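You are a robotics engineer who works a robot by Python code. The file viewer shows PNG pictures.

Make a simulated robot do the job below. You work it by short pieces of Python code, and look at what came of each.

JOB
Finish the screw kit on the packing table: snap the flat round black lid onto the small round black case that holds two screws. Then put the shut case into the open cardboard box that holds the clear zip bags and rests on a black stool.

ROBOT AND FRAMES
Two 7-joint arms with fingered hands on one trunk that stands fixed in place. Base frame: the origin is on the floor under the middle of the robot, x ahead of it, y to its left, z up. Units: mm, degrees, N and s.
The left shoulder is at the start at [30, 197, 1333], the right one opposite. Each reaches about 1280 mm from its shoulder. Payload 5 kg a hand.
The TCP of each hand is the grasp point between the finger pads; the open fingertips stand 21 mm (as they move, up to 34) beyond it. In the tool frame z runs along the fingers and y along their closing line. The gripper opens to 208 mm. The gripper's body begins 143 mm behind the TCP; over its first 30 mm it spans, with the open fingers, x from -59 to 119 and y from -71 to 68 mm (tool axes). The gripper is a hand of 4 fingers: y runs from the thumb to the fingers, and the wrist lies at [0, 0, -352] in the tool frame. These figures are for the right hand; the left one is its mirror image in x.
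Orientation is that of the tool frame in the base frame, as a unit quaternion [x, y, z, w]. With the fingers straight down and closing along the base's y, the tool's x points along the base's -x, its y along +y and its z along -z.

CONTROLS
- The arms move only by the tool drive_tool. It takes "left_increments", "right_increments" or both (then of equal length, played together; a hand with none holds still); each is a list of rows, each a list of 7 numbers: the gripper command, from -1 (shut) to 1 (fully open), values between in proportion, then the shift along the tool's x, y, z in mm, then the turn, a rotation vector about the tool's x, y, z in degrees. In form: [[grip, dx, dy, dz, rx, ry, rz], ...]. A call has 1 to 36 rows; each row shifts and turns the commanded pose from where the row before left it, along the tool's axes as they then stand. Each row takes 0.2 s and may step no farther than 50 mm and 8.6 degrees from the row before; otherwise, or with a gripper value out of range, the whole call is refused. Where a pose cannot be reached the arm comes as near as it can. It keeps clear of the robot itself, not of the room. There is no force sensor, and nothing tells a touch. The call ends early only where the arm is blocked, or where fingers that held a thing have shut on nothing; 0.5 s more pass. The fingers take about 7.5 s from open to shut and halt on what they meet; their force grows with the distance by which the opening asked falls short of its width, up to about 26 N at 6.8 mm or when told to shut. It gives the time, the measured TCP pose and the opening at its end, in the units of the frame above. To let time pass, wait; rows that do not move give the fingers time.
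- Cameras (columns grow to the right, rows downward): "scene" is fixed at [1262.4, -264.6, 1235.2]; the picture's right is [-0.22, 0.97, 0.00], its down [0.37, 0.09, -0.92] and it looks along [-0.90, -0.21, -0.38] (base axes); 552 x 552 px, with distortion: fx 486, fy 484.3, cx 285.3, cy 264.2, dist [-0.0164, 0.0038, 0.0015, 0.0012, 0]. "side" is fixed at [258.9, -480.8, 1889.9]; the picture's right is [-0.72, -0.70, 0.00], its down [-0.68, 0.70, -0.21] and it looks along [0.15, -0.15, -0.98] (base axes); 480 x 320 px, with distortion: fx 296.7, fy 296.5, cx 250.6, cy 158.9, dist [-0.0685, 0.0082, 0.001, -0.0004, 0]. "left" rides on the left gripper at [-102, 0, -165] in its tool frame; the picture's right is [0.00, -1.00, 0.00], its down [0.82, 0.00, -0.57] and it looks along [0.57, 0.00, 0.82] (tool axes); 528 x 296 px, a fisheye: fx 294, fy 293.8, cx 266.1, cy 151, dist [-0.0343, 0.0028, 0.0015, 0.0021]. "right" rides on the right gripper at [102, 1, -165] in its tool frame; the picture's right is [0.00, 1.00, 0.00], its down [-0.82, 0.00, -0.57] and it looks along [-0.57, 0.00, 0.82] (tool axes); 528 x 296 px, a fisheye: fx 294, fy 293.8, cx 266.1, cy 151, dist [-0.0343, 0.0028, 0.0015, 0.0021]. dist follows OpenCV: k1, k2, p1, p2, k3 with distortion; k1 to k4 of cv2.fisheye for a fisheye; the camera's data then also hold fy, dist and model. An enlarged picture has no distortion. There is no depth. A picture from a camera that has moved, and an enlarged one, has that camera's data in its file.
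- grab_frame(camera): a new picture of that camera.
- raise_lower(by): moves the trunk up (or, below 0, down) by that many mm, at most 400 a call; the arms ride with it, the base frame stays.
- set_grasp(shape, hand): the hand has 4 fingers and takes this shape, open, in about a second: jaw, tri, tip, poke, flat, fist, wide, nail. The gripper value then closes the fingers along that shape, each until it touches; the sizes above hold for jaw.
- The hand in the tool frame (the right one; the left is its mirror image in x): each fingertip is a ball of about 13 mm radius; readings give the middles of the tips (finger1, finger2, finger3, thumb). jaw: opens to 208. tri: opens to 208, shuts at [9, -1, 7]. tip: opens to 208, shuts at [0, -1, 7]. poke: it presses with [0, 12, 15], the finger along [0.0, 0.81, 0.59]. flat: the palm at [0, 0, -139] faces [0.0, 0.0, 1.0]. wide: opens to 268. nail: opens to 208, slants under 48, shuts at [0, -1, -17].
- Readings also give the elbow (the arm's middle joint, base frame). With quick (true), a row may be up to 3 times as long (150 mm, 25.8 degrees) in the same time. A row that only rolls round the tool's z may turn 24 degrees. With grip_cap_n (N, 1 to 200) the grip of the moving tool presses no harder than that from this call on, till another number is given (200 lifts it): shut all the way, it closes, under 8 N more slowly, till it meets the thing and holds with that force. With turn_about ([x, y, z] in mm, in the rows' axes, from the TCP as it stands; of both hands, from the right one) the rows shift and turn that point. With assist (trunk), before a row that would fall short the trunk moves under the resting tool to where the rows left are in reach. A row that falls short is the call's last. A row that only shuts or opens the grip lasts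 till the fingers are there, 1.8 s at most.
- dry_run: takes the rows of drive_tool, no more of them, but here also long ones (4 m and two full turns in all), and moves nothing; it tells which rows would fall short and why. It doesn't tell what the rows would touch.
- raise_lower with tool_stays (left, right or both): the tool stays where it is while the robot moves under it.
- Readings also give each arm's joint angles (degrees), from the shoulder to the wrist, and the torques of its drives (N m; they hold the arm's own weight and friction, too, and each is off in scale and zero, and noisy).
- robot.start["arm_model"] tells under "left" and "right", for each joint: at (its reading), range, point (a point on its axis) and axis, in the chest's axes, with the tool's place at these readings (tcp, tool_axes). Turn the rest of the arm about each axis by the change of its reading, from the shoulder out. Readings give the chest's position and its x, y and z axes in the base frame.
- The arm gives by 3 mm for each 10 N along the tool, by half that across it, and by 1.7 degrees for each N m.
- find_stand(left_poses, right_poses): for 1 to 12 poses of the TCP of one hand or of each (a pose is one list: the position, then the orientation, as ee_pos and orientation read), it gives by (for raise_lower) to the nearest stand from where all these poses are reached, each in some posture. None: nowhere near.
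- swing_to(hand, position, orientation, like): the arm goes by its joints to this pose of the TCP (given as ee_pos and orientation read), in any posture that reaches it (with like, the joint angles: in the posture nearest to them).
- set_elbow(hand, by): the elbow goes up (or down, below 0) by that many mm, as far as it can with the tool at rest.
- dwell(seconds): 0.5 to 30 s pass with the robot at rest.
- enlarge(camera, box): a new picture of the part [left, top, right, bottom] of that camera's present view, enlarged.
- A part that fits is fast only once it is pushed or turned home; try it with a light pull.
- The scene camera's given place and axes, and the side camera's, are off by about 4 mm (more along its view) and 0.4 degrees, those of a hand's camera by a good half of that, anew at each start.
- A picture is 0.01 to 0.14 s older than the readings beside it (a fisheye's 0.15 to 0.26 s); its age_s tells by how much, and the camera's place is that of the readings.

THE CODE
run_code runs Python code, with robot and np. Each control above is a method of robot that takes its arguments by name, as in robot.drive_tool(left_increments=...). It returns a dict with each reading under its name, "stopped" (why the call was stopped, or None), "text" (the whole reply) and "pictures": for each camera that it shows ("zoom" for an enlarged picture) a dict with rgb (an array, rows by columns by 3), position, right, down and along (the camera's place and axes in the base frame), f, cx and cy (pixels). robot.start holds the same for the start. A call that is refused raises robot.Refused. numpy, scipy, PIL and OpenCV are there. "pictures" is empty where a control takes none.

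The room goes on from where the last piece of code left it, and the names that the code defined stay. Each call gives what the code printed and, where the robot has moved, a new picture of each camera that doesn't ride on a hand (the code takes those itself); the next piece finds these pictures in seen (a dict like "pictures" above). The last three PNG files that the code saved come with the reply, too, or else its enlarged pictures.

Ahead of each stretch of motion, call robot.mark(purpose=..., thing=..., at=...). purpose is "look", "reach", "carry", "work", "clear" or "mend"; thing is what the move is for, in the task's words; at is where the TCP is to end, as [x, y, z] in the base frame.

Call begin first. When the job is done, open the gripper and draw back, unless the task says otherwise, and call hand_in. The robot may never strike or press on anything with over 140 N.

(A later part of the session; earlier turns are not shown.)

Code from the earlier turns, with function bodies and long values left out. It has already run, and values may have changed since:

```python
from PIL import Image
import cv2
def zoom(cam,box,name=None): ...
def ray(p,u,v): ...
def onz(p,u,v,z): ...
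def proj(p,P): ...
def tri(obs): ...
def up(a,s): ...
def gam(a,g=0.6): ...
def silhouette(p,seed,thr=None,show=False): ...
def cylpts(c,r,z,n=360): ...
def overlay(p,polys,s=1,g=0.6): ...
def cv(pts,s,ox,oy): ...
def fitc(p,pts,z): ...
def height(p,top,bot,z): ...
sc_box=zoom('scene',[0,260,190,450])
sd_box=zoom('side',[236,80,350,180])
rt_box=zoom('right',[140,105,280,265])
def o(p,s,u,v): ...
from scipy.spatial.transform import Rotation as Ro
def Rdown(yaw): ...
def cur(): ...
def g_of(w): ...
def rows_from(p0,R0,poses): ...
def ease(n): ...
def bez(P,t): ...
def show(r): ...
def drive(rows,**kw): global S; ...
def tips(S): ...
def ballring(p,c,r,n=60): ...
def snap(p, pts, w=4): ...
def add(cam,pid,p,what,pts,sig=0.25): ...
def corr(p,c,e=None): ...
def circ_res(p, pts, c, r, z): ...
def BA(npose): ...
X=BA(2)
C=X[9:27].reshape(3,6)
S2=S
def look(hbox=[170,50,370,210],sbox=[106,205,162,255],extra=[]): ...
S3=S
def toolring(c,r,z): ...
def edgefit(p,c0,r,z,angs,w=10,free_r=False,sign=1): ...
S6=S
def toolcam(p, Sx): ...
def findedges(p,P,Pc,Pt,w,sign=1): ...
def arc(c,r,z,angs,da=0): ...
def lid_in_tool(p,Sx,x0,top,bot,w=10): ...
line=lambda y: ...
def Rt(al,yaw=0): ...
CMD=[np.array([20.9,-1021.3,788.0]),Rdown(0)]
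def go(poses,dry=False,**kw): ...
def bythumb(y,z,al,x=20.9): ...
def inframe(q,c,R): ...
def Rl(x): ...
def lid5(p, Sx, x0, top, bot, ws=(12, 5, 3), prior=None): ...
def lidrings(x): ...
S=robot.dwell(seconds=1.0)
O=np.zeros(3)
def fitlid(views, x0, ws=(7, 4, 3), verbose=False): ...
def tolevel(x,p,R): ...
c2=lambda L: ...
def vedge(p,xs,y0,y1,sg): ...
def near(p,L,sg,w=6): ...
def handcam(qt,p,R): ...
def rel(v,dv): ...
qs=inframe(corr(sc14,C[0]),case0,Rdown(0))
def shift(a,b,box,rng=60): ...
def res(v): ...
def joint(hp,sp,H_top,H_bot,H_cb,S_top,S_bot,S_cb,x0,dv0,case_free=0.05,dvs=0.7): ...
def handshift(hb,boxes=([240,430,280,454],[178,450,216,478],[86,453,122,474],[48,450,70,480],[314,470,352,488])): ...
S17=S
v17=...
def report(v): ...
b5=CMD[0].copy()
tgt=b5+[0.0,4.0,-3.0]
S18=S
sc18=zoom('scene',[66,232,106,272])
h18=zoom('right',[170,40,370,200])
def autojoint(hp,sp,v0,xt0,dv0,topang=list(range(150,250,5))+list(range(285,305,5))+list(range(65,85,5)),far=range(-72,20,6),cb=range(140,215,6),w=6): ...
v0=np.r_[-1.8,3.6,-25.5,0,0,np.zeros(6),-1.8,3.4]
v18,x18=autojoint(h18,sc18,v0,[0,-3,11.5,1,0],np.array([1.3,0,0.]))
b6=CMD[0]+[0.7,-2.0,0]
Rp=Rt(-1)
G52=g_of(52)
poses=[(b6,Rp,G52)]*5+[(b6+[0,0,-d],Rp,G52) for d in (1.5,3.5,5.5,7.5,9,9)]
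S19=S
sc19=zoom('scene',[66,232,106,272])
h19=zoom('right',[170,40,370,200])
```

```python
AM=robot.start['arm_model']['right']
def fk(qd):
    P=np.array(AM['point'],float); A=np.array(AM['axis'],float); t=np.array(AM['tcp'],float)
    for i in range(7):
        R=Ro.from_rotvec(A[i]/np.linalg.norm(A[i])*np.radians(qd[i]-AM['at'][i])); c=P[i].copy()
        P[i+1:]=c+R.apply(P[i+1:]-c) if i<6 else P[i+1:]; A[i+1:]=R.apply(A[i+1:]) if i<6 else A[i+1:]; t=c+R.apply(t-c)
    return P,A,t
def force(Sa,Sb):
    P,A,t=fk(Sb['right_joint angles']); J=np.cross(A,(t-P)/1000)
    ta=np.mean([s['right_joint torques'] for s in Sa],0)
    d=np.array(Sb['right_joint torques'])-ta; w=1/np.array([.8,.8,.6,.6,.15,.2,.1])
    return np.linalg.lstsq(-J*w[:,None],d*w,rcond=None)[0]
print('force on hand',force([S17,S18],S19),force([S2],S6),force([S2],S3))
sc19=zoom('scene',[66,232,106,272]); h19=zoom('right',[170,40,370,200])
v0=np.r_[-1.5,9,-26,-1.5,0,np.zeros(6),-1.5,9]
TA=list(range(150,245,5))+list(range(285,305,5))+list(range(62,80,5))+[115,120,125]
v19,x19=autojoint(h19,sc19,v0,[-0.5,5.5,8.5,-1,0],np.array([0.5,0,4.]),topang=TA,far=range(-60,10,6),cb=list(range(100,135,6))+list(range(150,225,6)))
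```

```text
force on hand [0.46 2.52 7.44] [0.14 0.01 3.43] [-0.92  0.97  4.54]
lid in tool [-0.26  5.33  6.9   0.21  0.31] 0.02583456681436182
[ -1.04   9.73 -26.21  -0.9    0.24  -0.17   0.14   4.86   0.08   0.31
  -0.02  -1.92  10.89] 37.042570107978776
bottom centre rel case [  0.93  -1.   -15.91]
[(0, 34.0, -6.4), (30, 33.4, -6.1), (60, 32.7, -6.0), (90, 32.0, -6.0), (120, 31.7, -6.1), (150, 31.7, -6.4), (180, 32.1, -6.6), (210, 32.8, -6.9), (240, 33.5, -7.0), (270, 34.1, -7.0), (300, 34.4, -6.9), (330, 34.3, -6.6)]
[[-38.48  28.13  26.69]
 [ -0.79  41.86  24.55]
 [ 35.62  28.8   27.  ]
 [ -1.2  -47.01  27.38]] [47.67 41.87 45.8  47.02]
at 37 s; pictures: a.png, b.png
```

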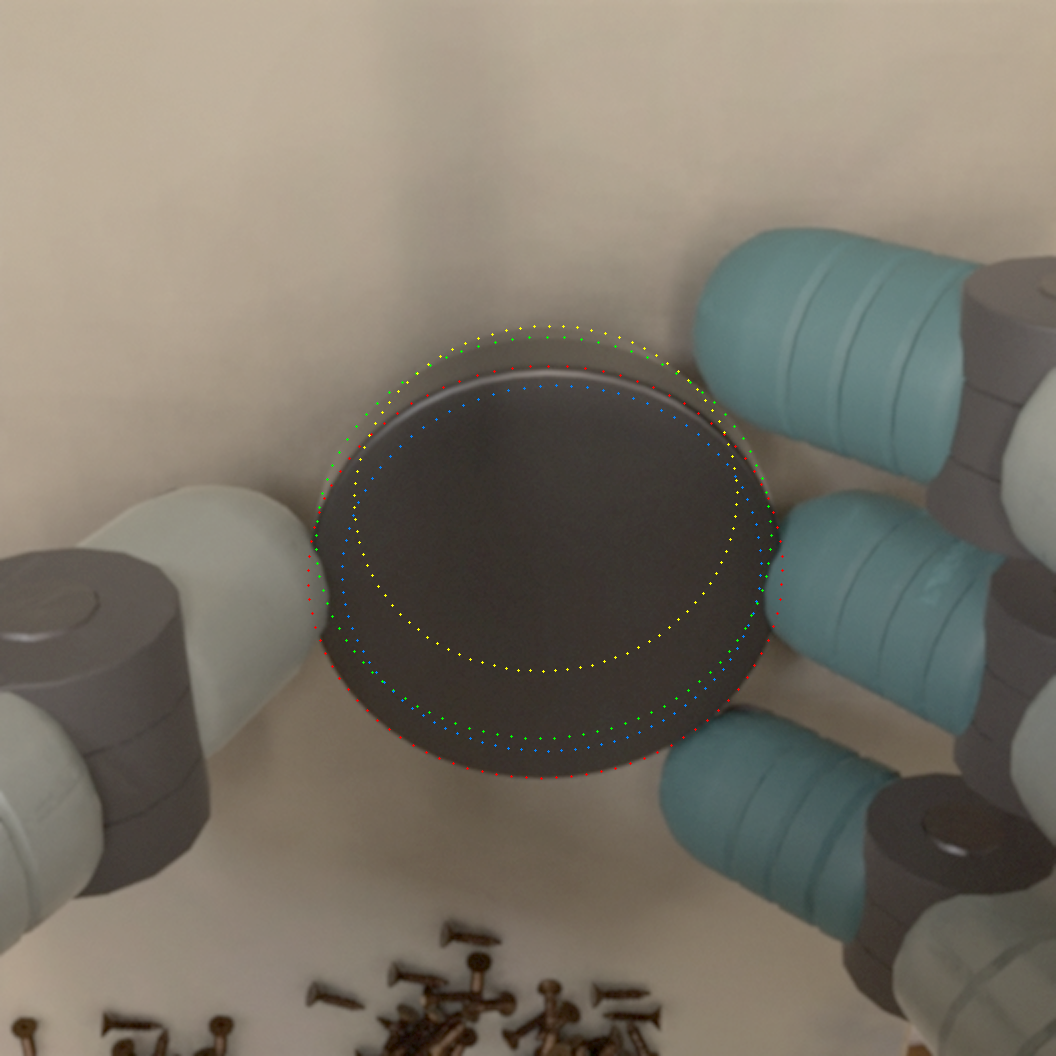

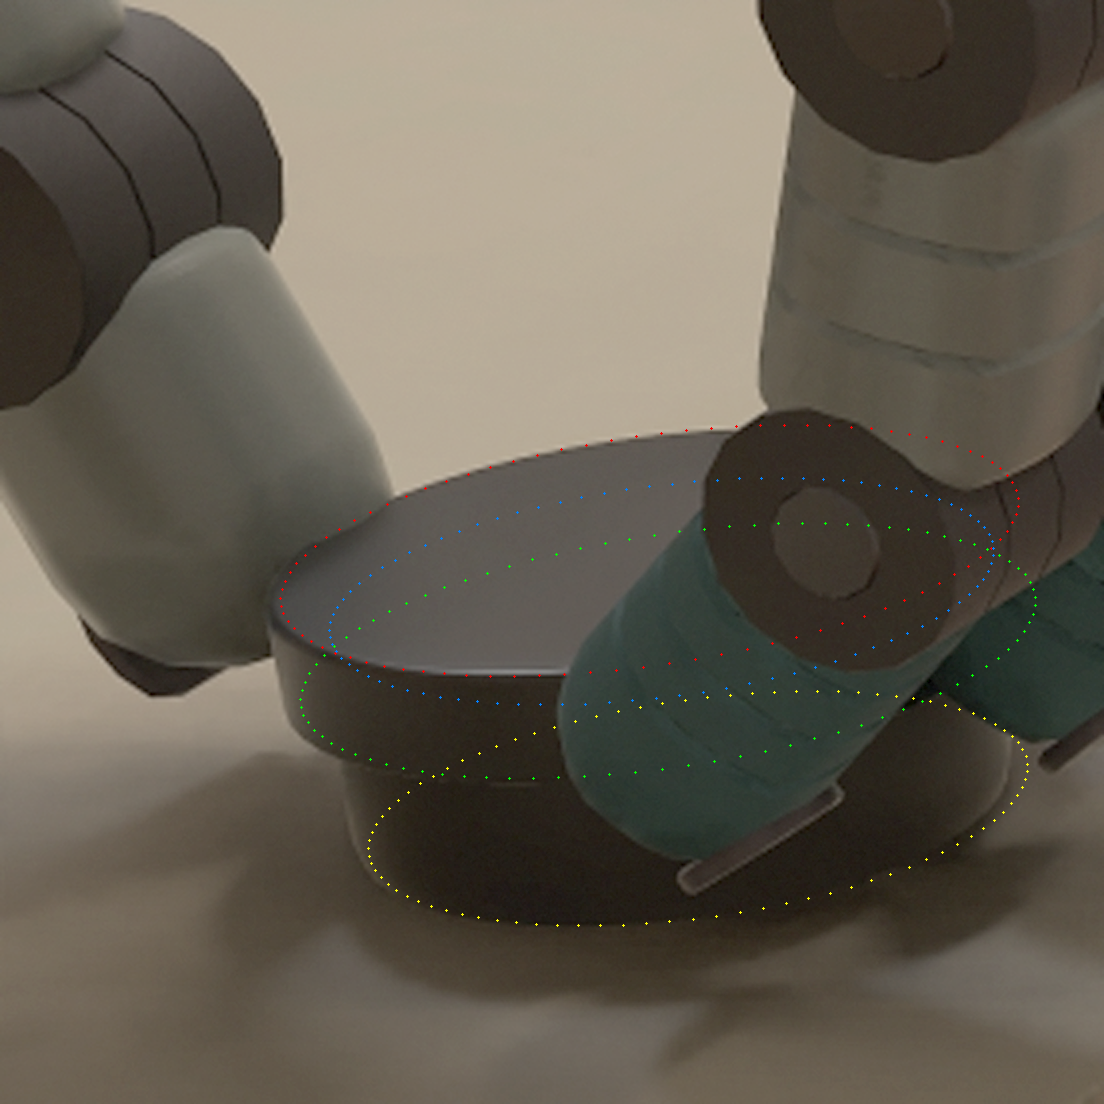

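```python
b7=CMD[0].copy()
robot.mark(purpose='work',thing='flat round black lid',at=[float(v) for v in b7+[0,0,-9]])
poses=[(b7,Rp,-1)]*4+[(b7+[0,0,-d],Rp,-1) for d in (1.5,3.5,5.5,7.5,9,9)]
r=go(poses,grip_cap_n=200)
S20=S
print('force on hand',force([S17,S18],S))
sc20=zoom('scene',[66,232,106,272]); h20=zoom('right',[170,40,370,200])
Image.fromarray(overlay(toolcam(h20,S),lidrings(x19),2)).save('a.png');Image.fromarray(overlay(qs|{'rgb':sc20['rgb']},lidrings(v19),2)).save('b.png')
```

```text
stopped None
clock 39.6
right_ee_pos [225.1, -1036.0, 779.5]
right_orientation [0.0, 1.0, 0.007, 0.0]
right_width 52.4
right_fingertips [[36.7, 29.6, 6.8], [-0.3, 48.3, 9.5], [-37.1, 31.4, 6.6], [0.5, -39.4, 3.2]]
right_joint angles [84.9, 63.4, 21.2, 44.1, -27.3, 56.8, -156.6]
right_joint torques [-2.87, -43.22, 2.51, -5.86, -0.3, -0.03, 0.45]
chest position [3.3, -3.0, 1332.6]
cmd [  223.2 -1035.3   770.5]
force on hand [-0.67  0.51 18.44]
at 40 s; pictures: scene, side, a.png, b.png
```

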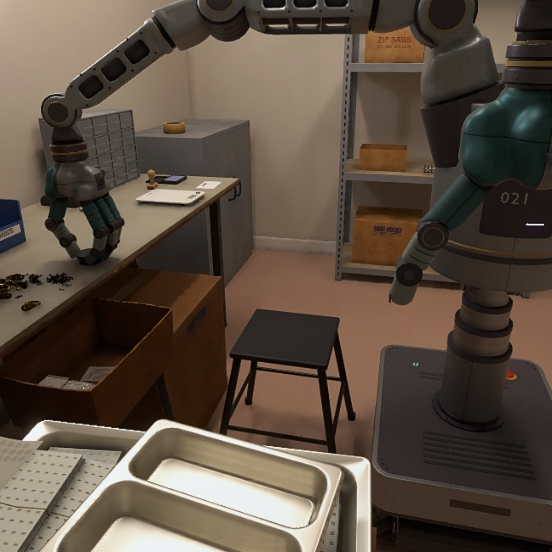

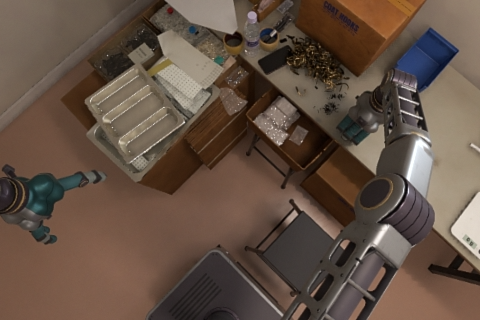

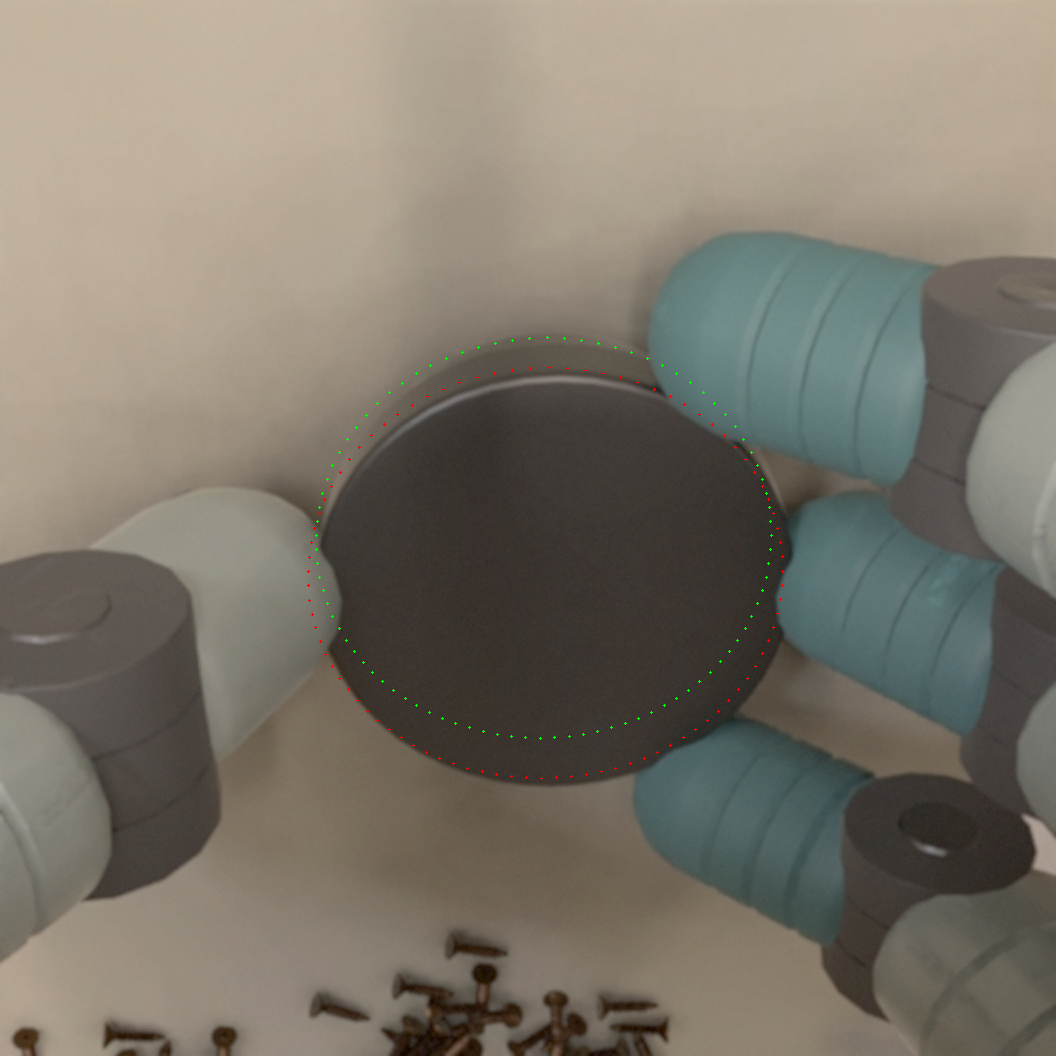

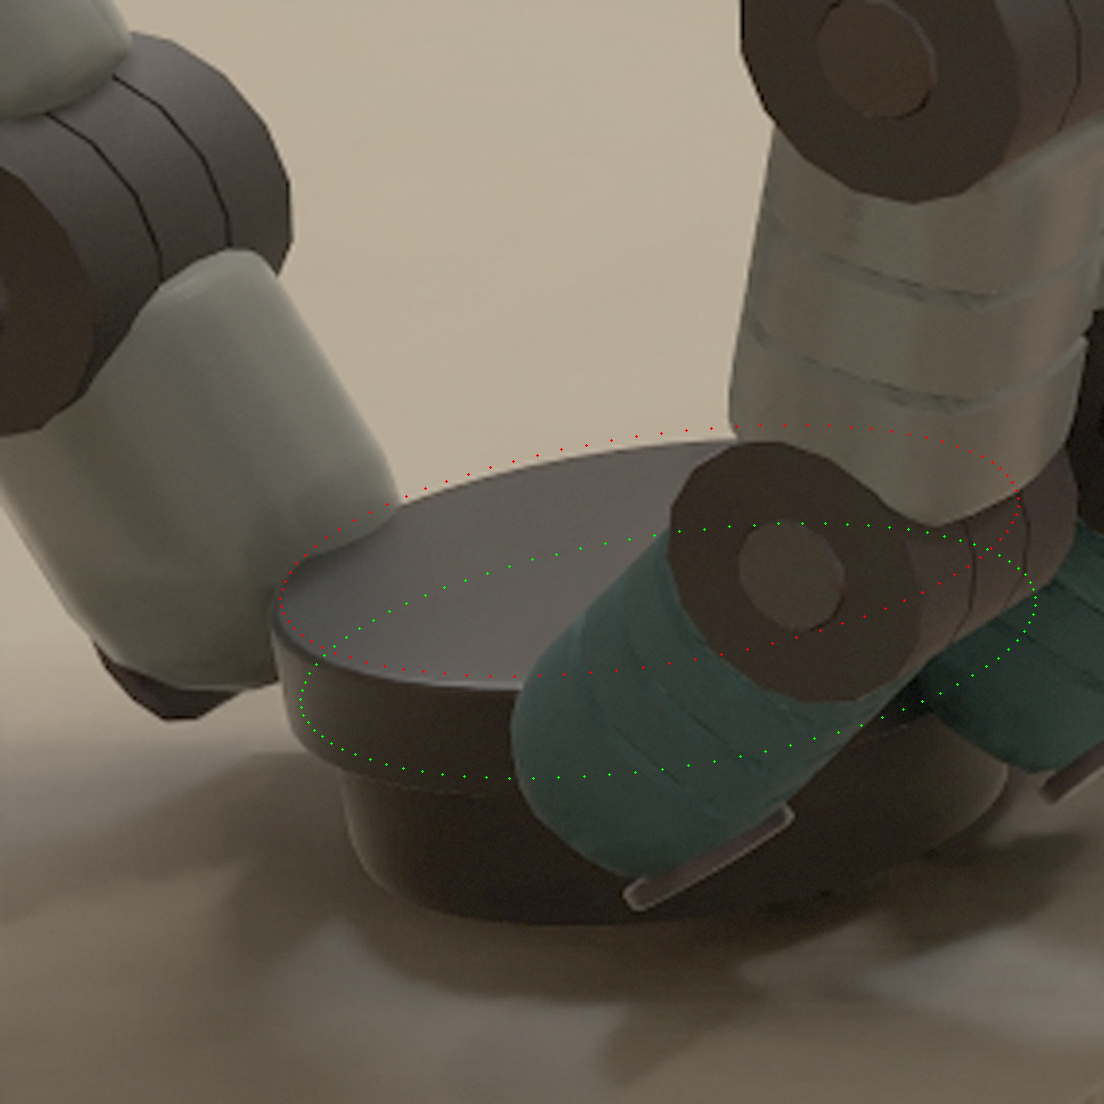

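```python
b8=CMD[0].copy()
robot.mark(purpose='work',thing='flat round black lid',at=[float(v) for v in b8+[0,0,-7]])
r=go([(b8+[0,0,-d],Rp,-1) for d in (2,4,5.7,7,7)])
S21=S
print('force on hand',force([S17,S18],S))
sc21=zoom('scene',[66,232,106,272]); h21=zoom('right',[170,40,370,200])
Image.fromarray(overlay(toolcam(h21,S),lidrings(x19),2)).save('a.png');Image.fromarray(overlay(qs|{'rgb':sc21['rgb']},lidrings(v19),2)).save('b.png')
for s_ in (sc19,sc20,sc21):
    print(near(s_,[(480,473),(580,450),(680,438)],-1,14)[:,1]*2,near(s_,[(480,918),(580,925),(680,920)],1,8)[:,1]*2)
```

```text
stopped None
clock 40.8
right_ee_pos [225.1, -1037.4, 774.2]
right_orientation [-0.001, 1.0, 0.008, 0.001]
right_width 52.4
right_fingertips [[36.7, 29.6, 6.8], [0.3, 49.2, 8.6], [-37.1, 31.4, 6.6], [0.0, -37.8, 4.2]]
right_joint angles [84.8, 64.4, 21.3, 42.6, -27.2, 57.4, -157.3]
right_joint torques [-2.49, -41.11, 2.06, -3.9, -0.36, 0.49, 0.43]
chest position [3.5, -3.5, 1332.5]
cmd [  223.2 -1035.3   763.5]
force on hand [-0.03 -1.02 20.28]
[467.4 444.8 432.6] [920.8 925.  918.6]
[476.8 455.  441. ] [919.4 924.8 919. ]
[475.2 452.8 440.8] [920.8 924.8 921.2]
at 41 s; pictures: scene, side, a.png, b.png
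```

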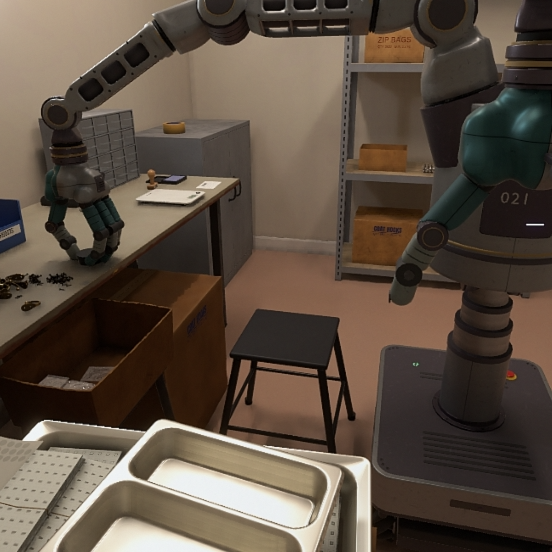

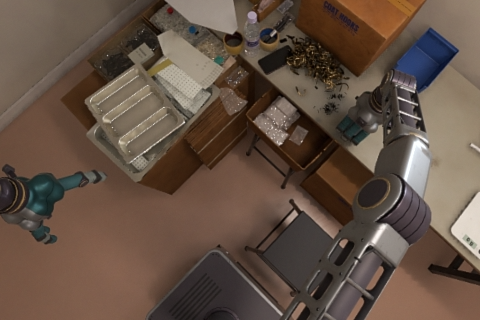

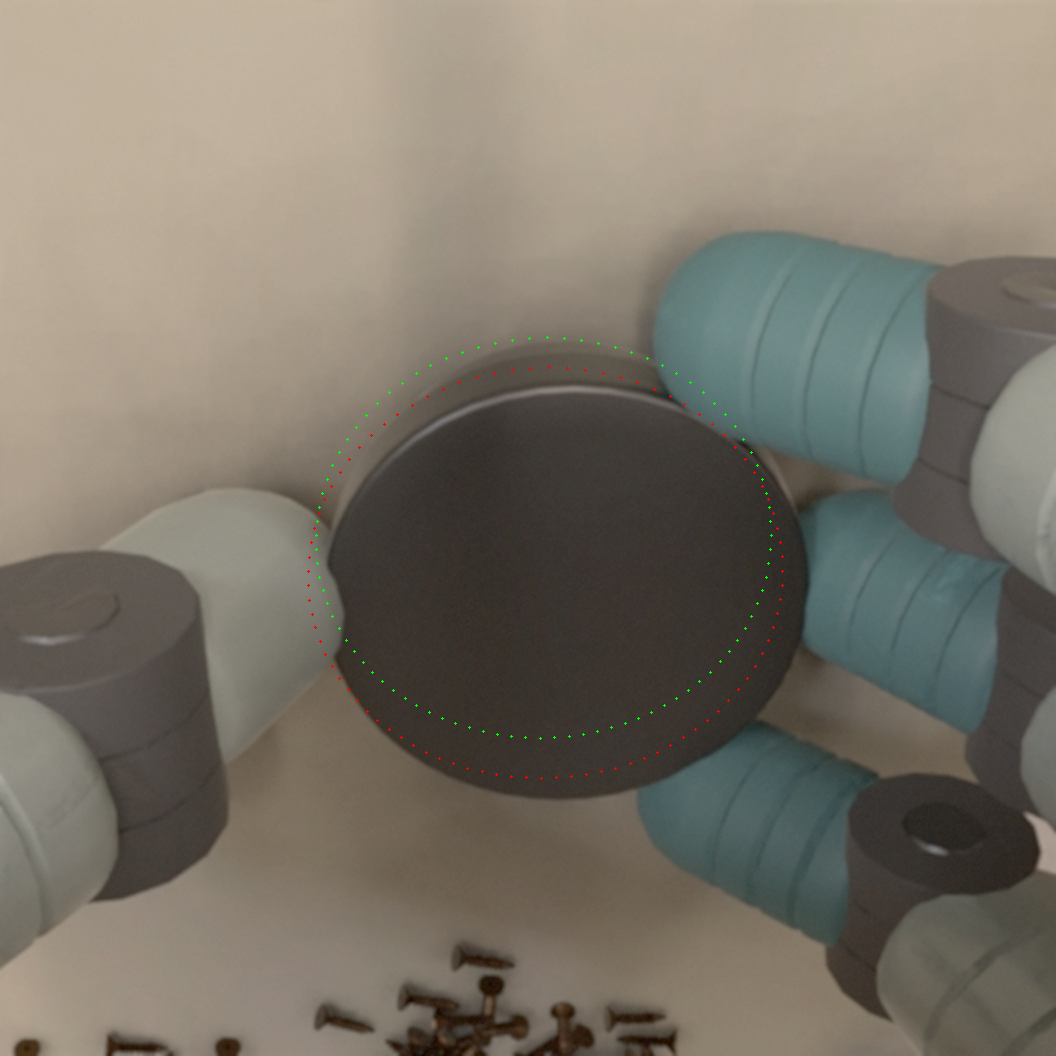

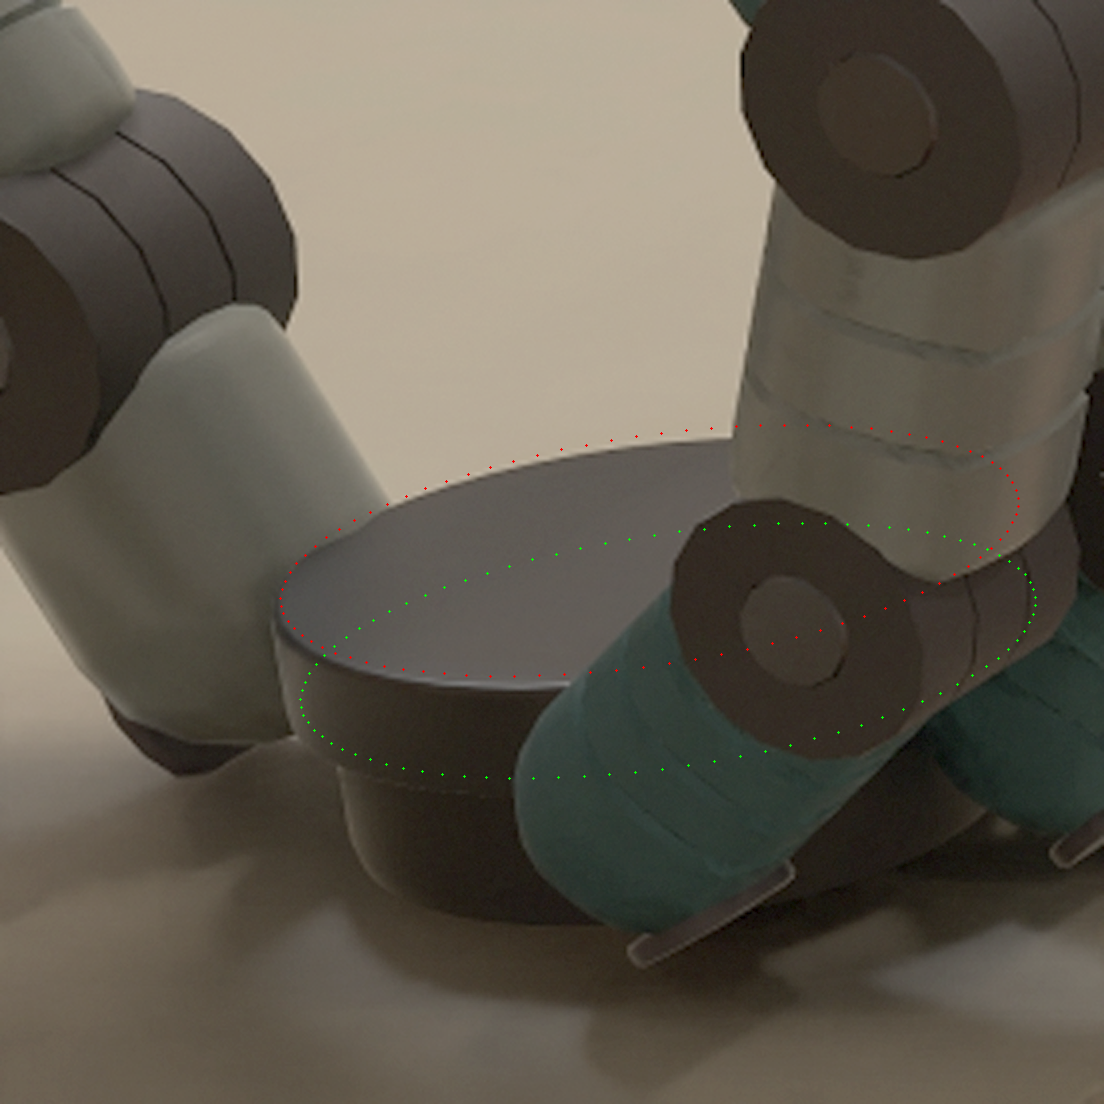

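```python
b9=CMD[0].copy()
robot.mark(purpose='work',thing='small round black case',at=[223.2,-1035.3,780.5])
r=go([(b9+[0,0,d],Rp,-1) for d in (4,9,13,15.5,17)])
S22=S
print('force on hand',force([S17,S18],S))
sc22=zoom('scene',[66,232,106,272]); h22=zoom('right',[170,40,370,200])
Image.fromarray(gam(up(h22['rgb'],2))).save('a.png');Image.fromarray(overlay(qs|{'rgb':sc22['rgb']},[cylpts((-2.5,9),29.71,0)],2)).save('b.png')
```

```text
stopped None
clock 42.2
right_ee_pos [222.9, -1034.6, 780.5]
right_orientation [0.0, 1.0, 0.008, -0.001]
right_width 51.1
right_fingertips [[37.2, 30.4, 6.1], [0.4, 50.2, 10.3], [-36.9, 32.5, 7.1], [0.6, -36.4, 4.2]]
right_joint angles [85.1, 62.6, 21.0, 45.7, -27.3, 56.1, -156.3]
right_joint torques [-2.86, -59.06, 5.35, -12.4, -0.23, 0.28, 0.45]
chest position [4.4, -4.6, 1333.6]
cmd [  223.2 -1035.3   780.5]
force on hand [-0.29 -0.19 -0.86]
at 42 s; pictures: scene, side, a.png, b.png
```

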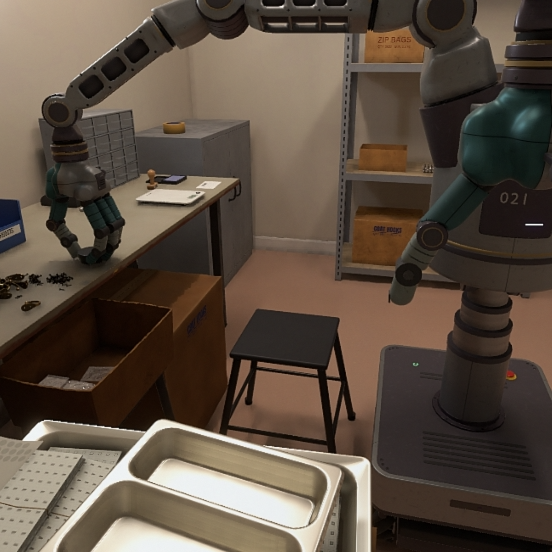

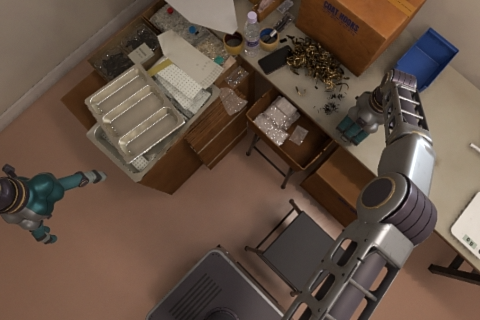

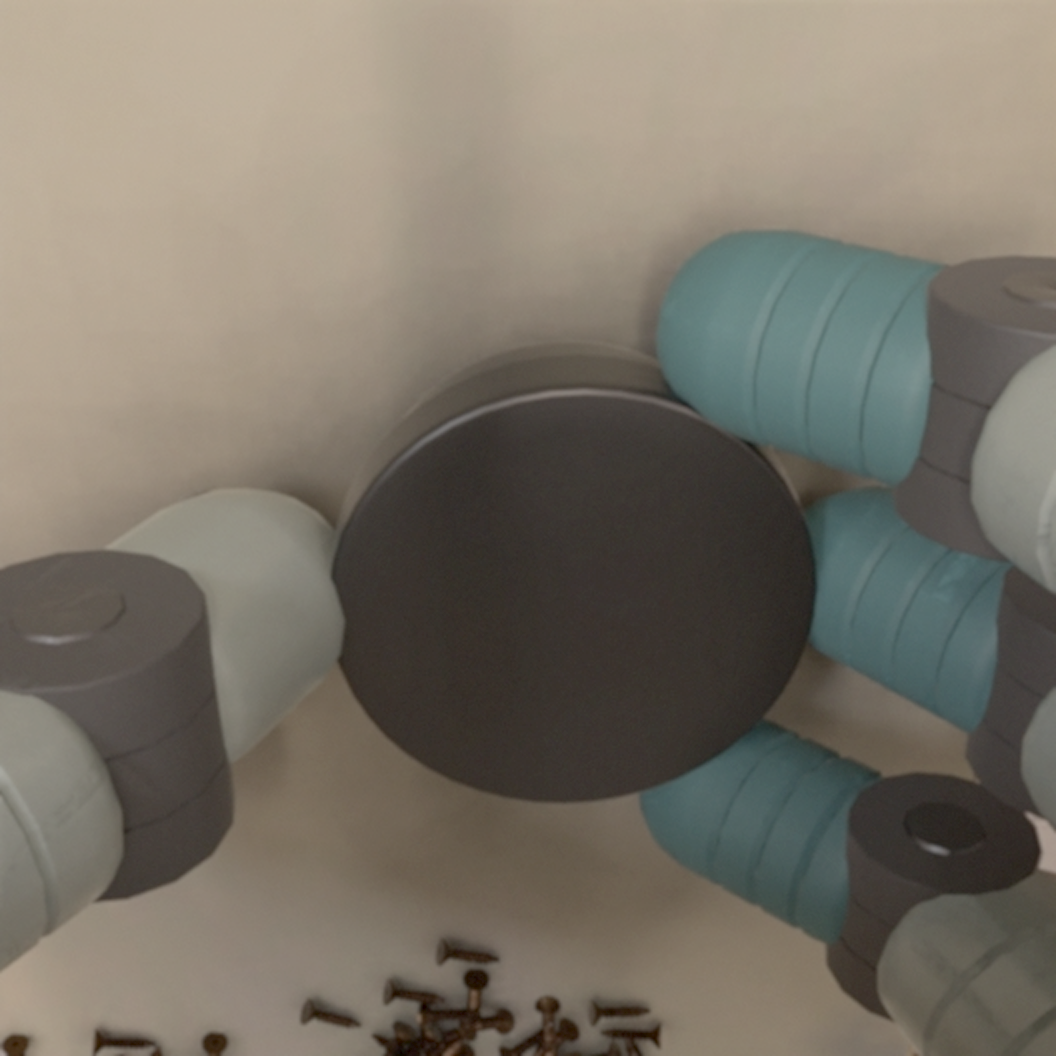

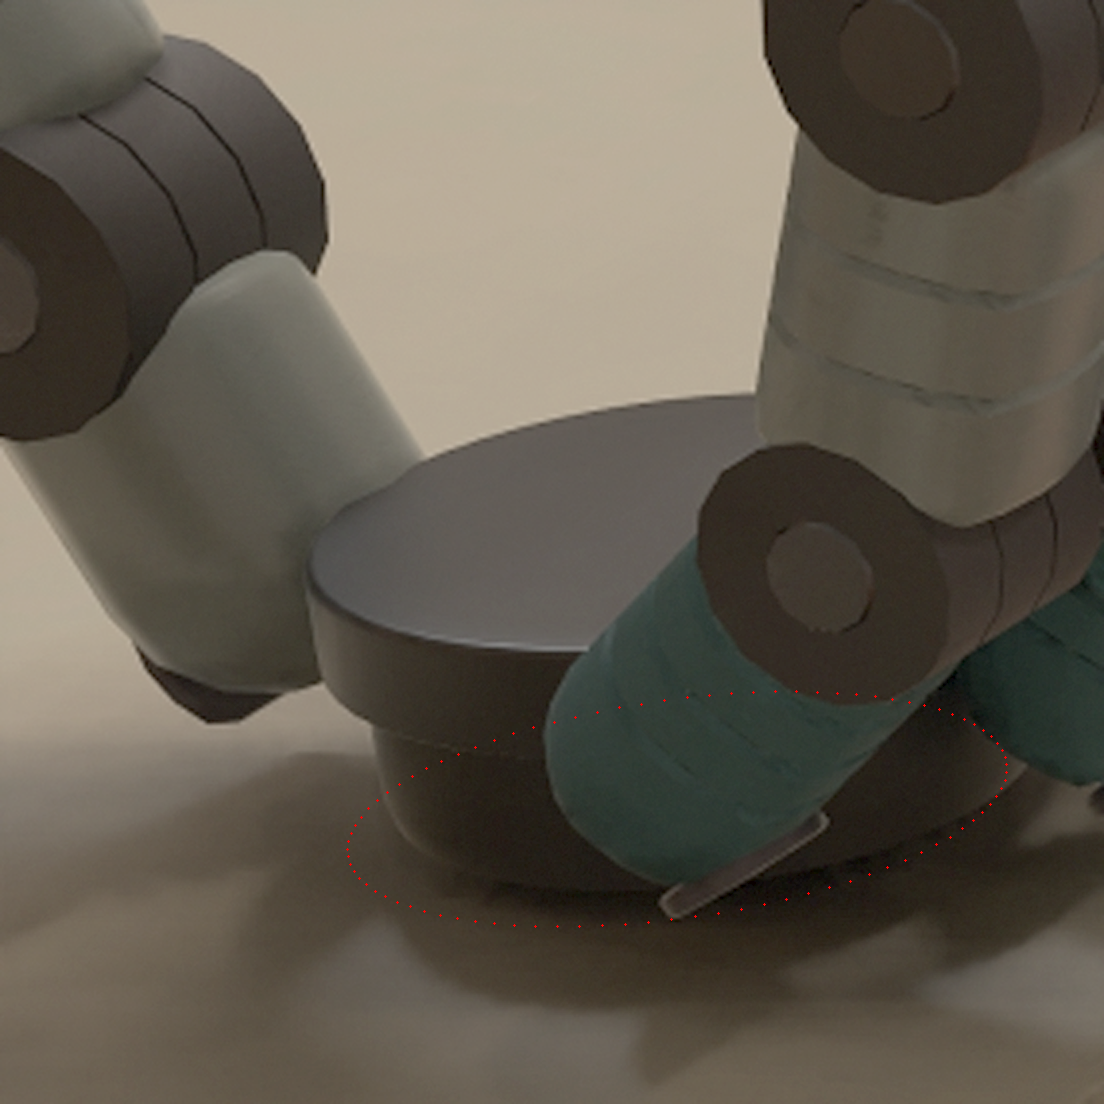

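```python
h22=zoom('right',[170,40,370,200])
x22,e_=lid5(h22,S22,[-0.5,8.6,1.5,1.5,1],list(range(150,245,5))+list(range(285,305,5))+list(range(80,130,5)),range(-20,11,4),ws=(10,4,3)); print(x22,e_)
cs,cd,crt=corr(sc_box,C[0]),corr(sd_box,C[1]),corr(rt_box,C[2],X[27:33])
print('rim near',tri([o(cs,2,998,283),o(cd,2.5,680,714),o(crt,2,814,250)]))
print('rim far',tri([o(cs,2,530,757),o(cd,2.5,225,280),o(crt,2,828,905)]))
print('bag c1',tri([o(cs,2,522,617),o(cd,2.5,718,414),o(crt,2,391,293)]))
print('bag c2',tri([o(cs,2,468,699),o(cd,2.5,634,363),o(crt,2,442,400)]))
print('bag c3',tri([o(cd,2.5,647,525),o(crt,2,581,260)]))
print('bag c4',tri([o(cd,2.5,565,477),o(crt,2,623,367)]))
print('stack c',tri([o(cd,2.5,572,444),o(crt,2,589,395)]))
print('stack c far',tri([o(cd,2.5,332,272),o(crt,2,672,697)]),tri([o(cd,2.5,283,332),o(crt,2,810,687)]))
print('stack top',tri([o(cs,2,284,666),o(cd,2.5,523,138),o(crt,2,376,693)]),tri([o(cs,2,408,682),o(cd,2.5,455,195),o(crt,2,495,697)]))
print('bottom outer',tri([o(cs,2,1008,572),o(cd,2.5,620,735),o(crt,2,826,92)]))
print('rim -x',onz(crt,np.array([230,400,600,790])/2,np.array([240,236,241,248])/2,650))
print('rim +y',onz(crt,np.array([818,825,832,833,830])/2,np.array([290,420,580,750,880])/2,650))
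print('floor edge -x',onz(cs,np.array([585,760])/2,np.array([497,520])/2,512),onz(cd,np.array([800,690])/2.5,np.array([545,668])/2.5,512))
scH=zoom('scene',[28,120,148,275]); hH=robot.grab_frame(camera='right')['pictures']['right']; sdH=zoom('side',[325,75,425,155])
Image.fromarray(gam(up(scH['rgb'],2))).save('a.png');Image.fromarray(gam(up(hH['rgb'],2))).save('b.png');Image.fromarray(gam(up(sdH['rgb'],2))).save('c.png')
```

```text
[ 1.84  8.69 -0.74  1.54 -1.36] 0.03601550939641999
rim near (array([ 253.68, -795.38,  652.83]), [np.float64(0.46942787948534237), np.float64(0.8143398179324364), np.float64(1.2755322768093127)])
rim far (array([ 599.88, -800.92,  653.68]), [np.float64(0.2736203045416211), np.float64(0.5633359041526691), np.float64(0.5259768603629627)])
bag c1 (array([ 361.47, -984.66,  520.42]), [np.float64(0.008161203057695413), np.float64(0.4697236679059973), np.float64(0.4626737447861735)])
bag c2 (array([ 419.76, -972.3 ,  520.56]), [np.float64(0.5374736475385424), np.float64(0.3638767197771113), np.float64(0.3199493745116039)])
bag c3 (array([ 345.39, -902.24,  519.83]), [np.float64(0.0946844855385947), np.float64(0.09468448553863763)])
bag c4 (array([ 401.15, -889.69,  521.02]), [np.float64(0.14790698732682667), np.float64(0.1479069873266138)])
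stack c (array([ 411.37, -905.22,  528.07]), [np.float64(0.37124600021572507), np.float64(0.3712460002155532)])
stack c far (array([ 588.3 , -880.44,  542.46]), [np.float64(1.0827002034852173), np.float64(1.0827002034851412)]) (array([ 579.03, -820.85,  548.85]), [np.float64(8.339662905129817), np.float64(8.33966290513)])
stack top (array([ 526.92, -988.57,  606.42]), [np.float64(22.33054890102), np.float64(23.66097878870686), np.float64(13.84790845323493)]) (array([ 529.4 , -934.75,  608.14]), [np.float64(23.615701090606862), np.float64(24.689547136107354), np.float64(15.60329112487826)])
bottom outer (array([ 270.18, -797.11,  512.42]), [np.float64(0.15776972485243593), np.float64(0.693103478094556), np.float64(0.5358038911871016)])
rim -x [[ 250.34 -985.92  650.  ]
 [ 249.01 -929.77  650.  ]
 [ 251.23 -864.4   650.  ]
 [ 254.24 -802.13  650.  ]]
rim +y [[ 271.1  -793.5   650.  ]
 [ 327.01 -792.99  650.  ]
 [ 404.96 -792.89  650.  ]
 [ 501.34 -795.41  650.  ]
 [ 586.78 -799.3   650.  ]]
floor edge -x [[  256.41 -1021.45   512.  ]
 [  255.9   -929.59   512.  ]] [[ 270.45 -960.19  512.  ]
 [ 267.22 -857.18  512.  ]]
at 42 s; pictures: a.png, b.png, c.png
```

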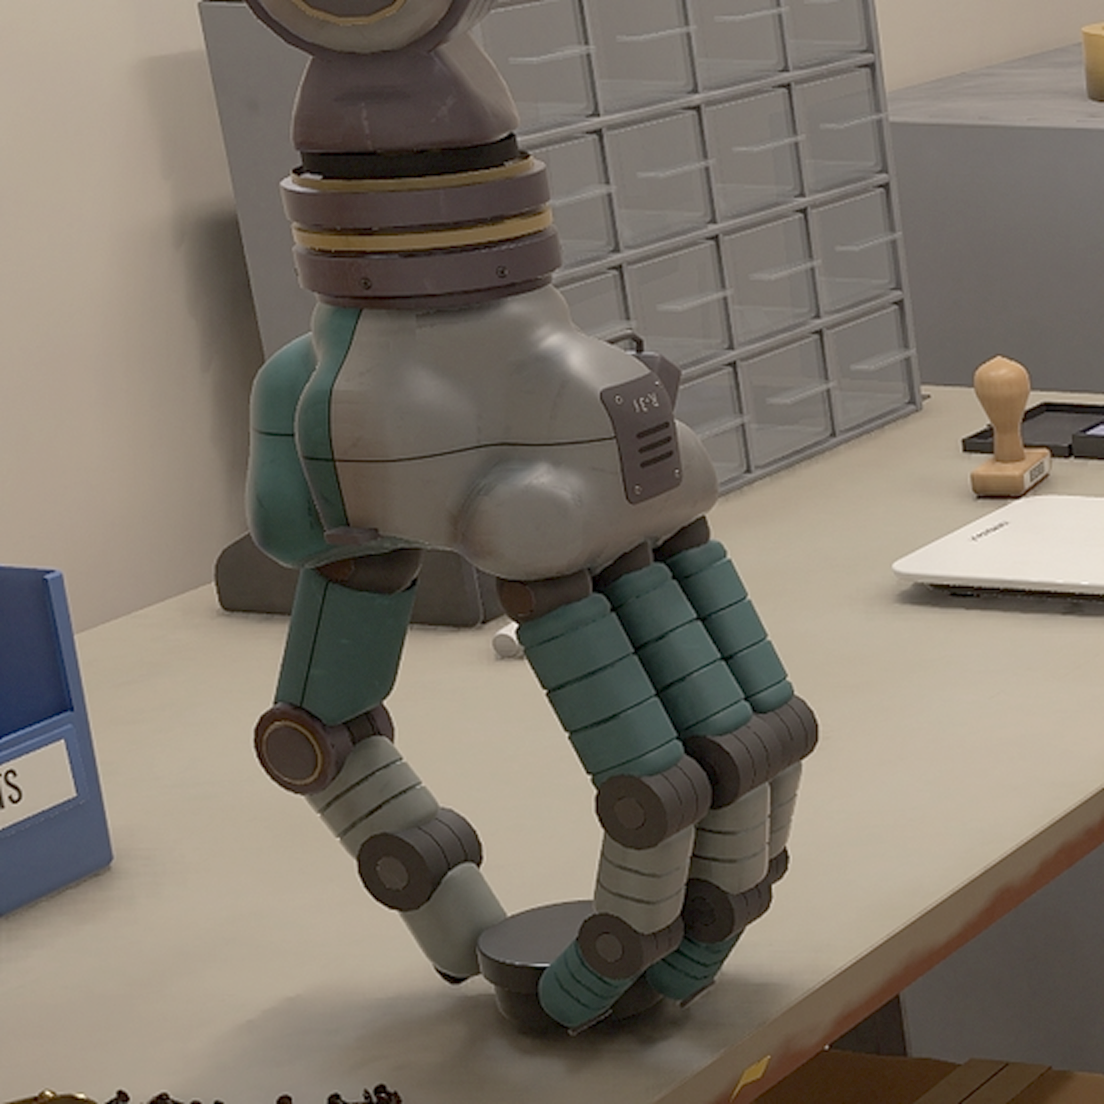

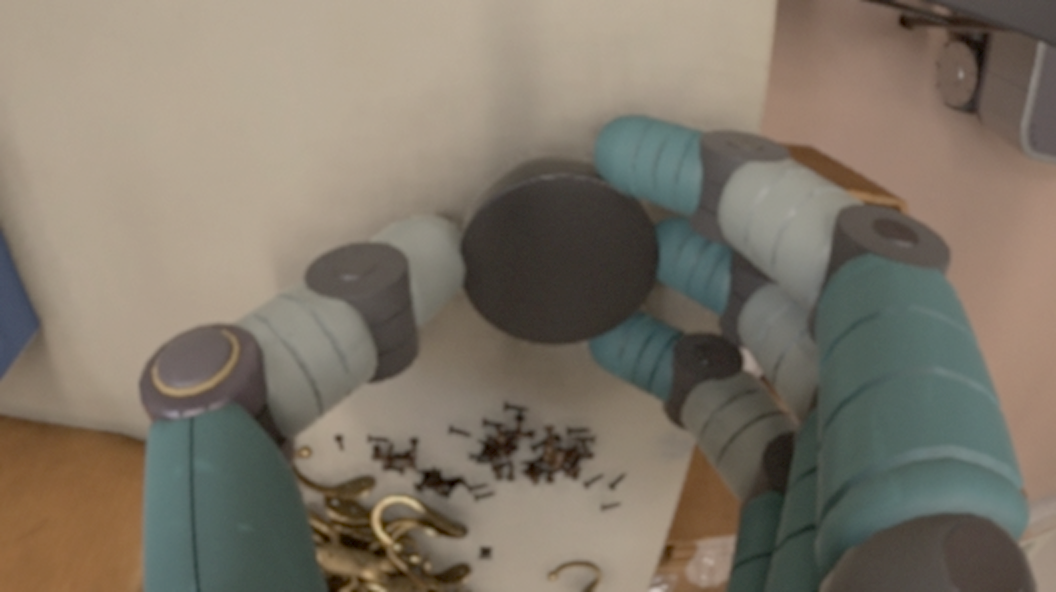

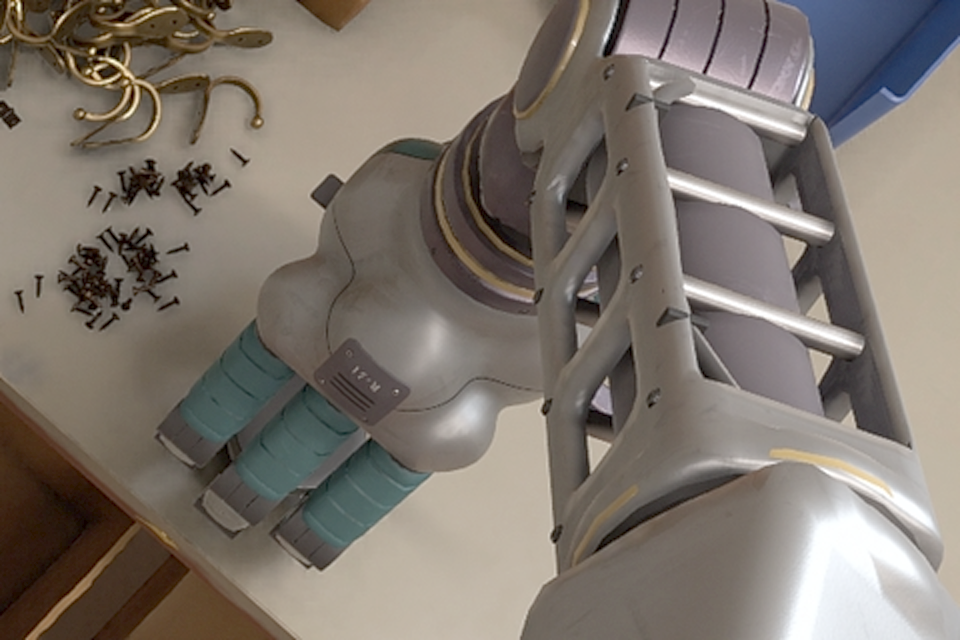

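```python
def onx(q,u,v,x):
    d=ray(q,(u+.5)/2-.5,(v+.5)/2-.5)[0]; return q['position']+d*(x-q['position'][0])/d[0]
qh_=toolcam(hH,S); qs_=inframe(corr(scH,C[0]),CMD[0]+[0.3,0,0],CMD[1])
print('thumb PIP',onx(qh_,193,362,19),onx(qs_,287,750,-19),'outer',onx(qh_,139,385,17),onx(qs_,254,745,-17))
print('thumb DIP',onx(qh_,347,266,16),onx(qs_,390,872,-16))
print('f1 PIP',onx(qh_,895,231,52),'f3 PIP',onx(qs_,627,810,-52),'f3 DIP',onx(qs_,606,945,-51),'f2 PIP',onx(qs_,720,770,-15),'f2 DIP',onx(qs_,706,913,-14))
x22,e_=lid5(h22,S22,[-1.5,8.6,2,1.5,1],list(range(150,245,5))+list(range(285,305,5))+list(range(80,130,5)),range(-20,11,4),ws=(4,3,3)); print(x22,e_)
# top-down map of the box floor from the side camera and the first hand picture
xs=np.arange(240,620,0.5); ys=np.arange(-780,-1040,-0.5); XX,YY=np.meshgrid(xs,ys)
ims=[]
for q in (cd,crt):
    uv=proj(q,np.stack([XX.ravel(),YY.ravel(),np.full(XX.size,520.)],1)).astype(np.float32)
    im=np.ascontiguousarray(gam(cv2.remap(q['rgb'],uv[:,0].reshape(XX.shape),uv[:,1].reshape(XX.shape),cv2.INTER_CUBIC),0.5))
    for x in range(250,620,50): cv2.line(im,((x-240)*2,0),((x-240)*2,520),(0,255,255),1); cv2.putText(im,str(x),((x-240)*2+2,12),0,.4,(255,255,0))
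    for y in range(-800,-1040,-50): cv2.line(im,(0,(-780-y)*2),(760,(-780-y)*2),(0,255,255),1); cv2.putText(im,str(y),(0,(-780-y)*2-2),0,.4,(255,255,0))
    ims.append(im)
Image.fromarray(np.hstack(ims)).save('a.png')
Image.fromarray(overlay(toolcam(h22,S),lidrings(x22),2)).save('b.png')
zb=zoom('side',[250,95,312,150]); Image.fromarray(gam(up(zb['rgb'],2.4),0.6)).save('c.png')
```

```text
thumb PIP [ 19.   -80.17 -71.48] [-19.   -81.29 -71.28] outer [ 17.   -94.56 -78.76] [-17.   -96.48 -71.71]
thumb DIP [ 16.   -52.96 -24.33] [-16.   -51.02 -25.27]
f1 PIP [ 52.    76.13 -67.46] f3 PIP [-52.    77.36 -68.9 ] f3 DIP [-51.    58.97 -17.57] f2 PIP [-15.    90.94 -72.13] f2 DIP [-14.    75.23 -16.98]
[0.02 8.87 0.24 1.59 0.96] 0.028811945776700622
at 42 s; pictures: a.png, b.png, c.png
```

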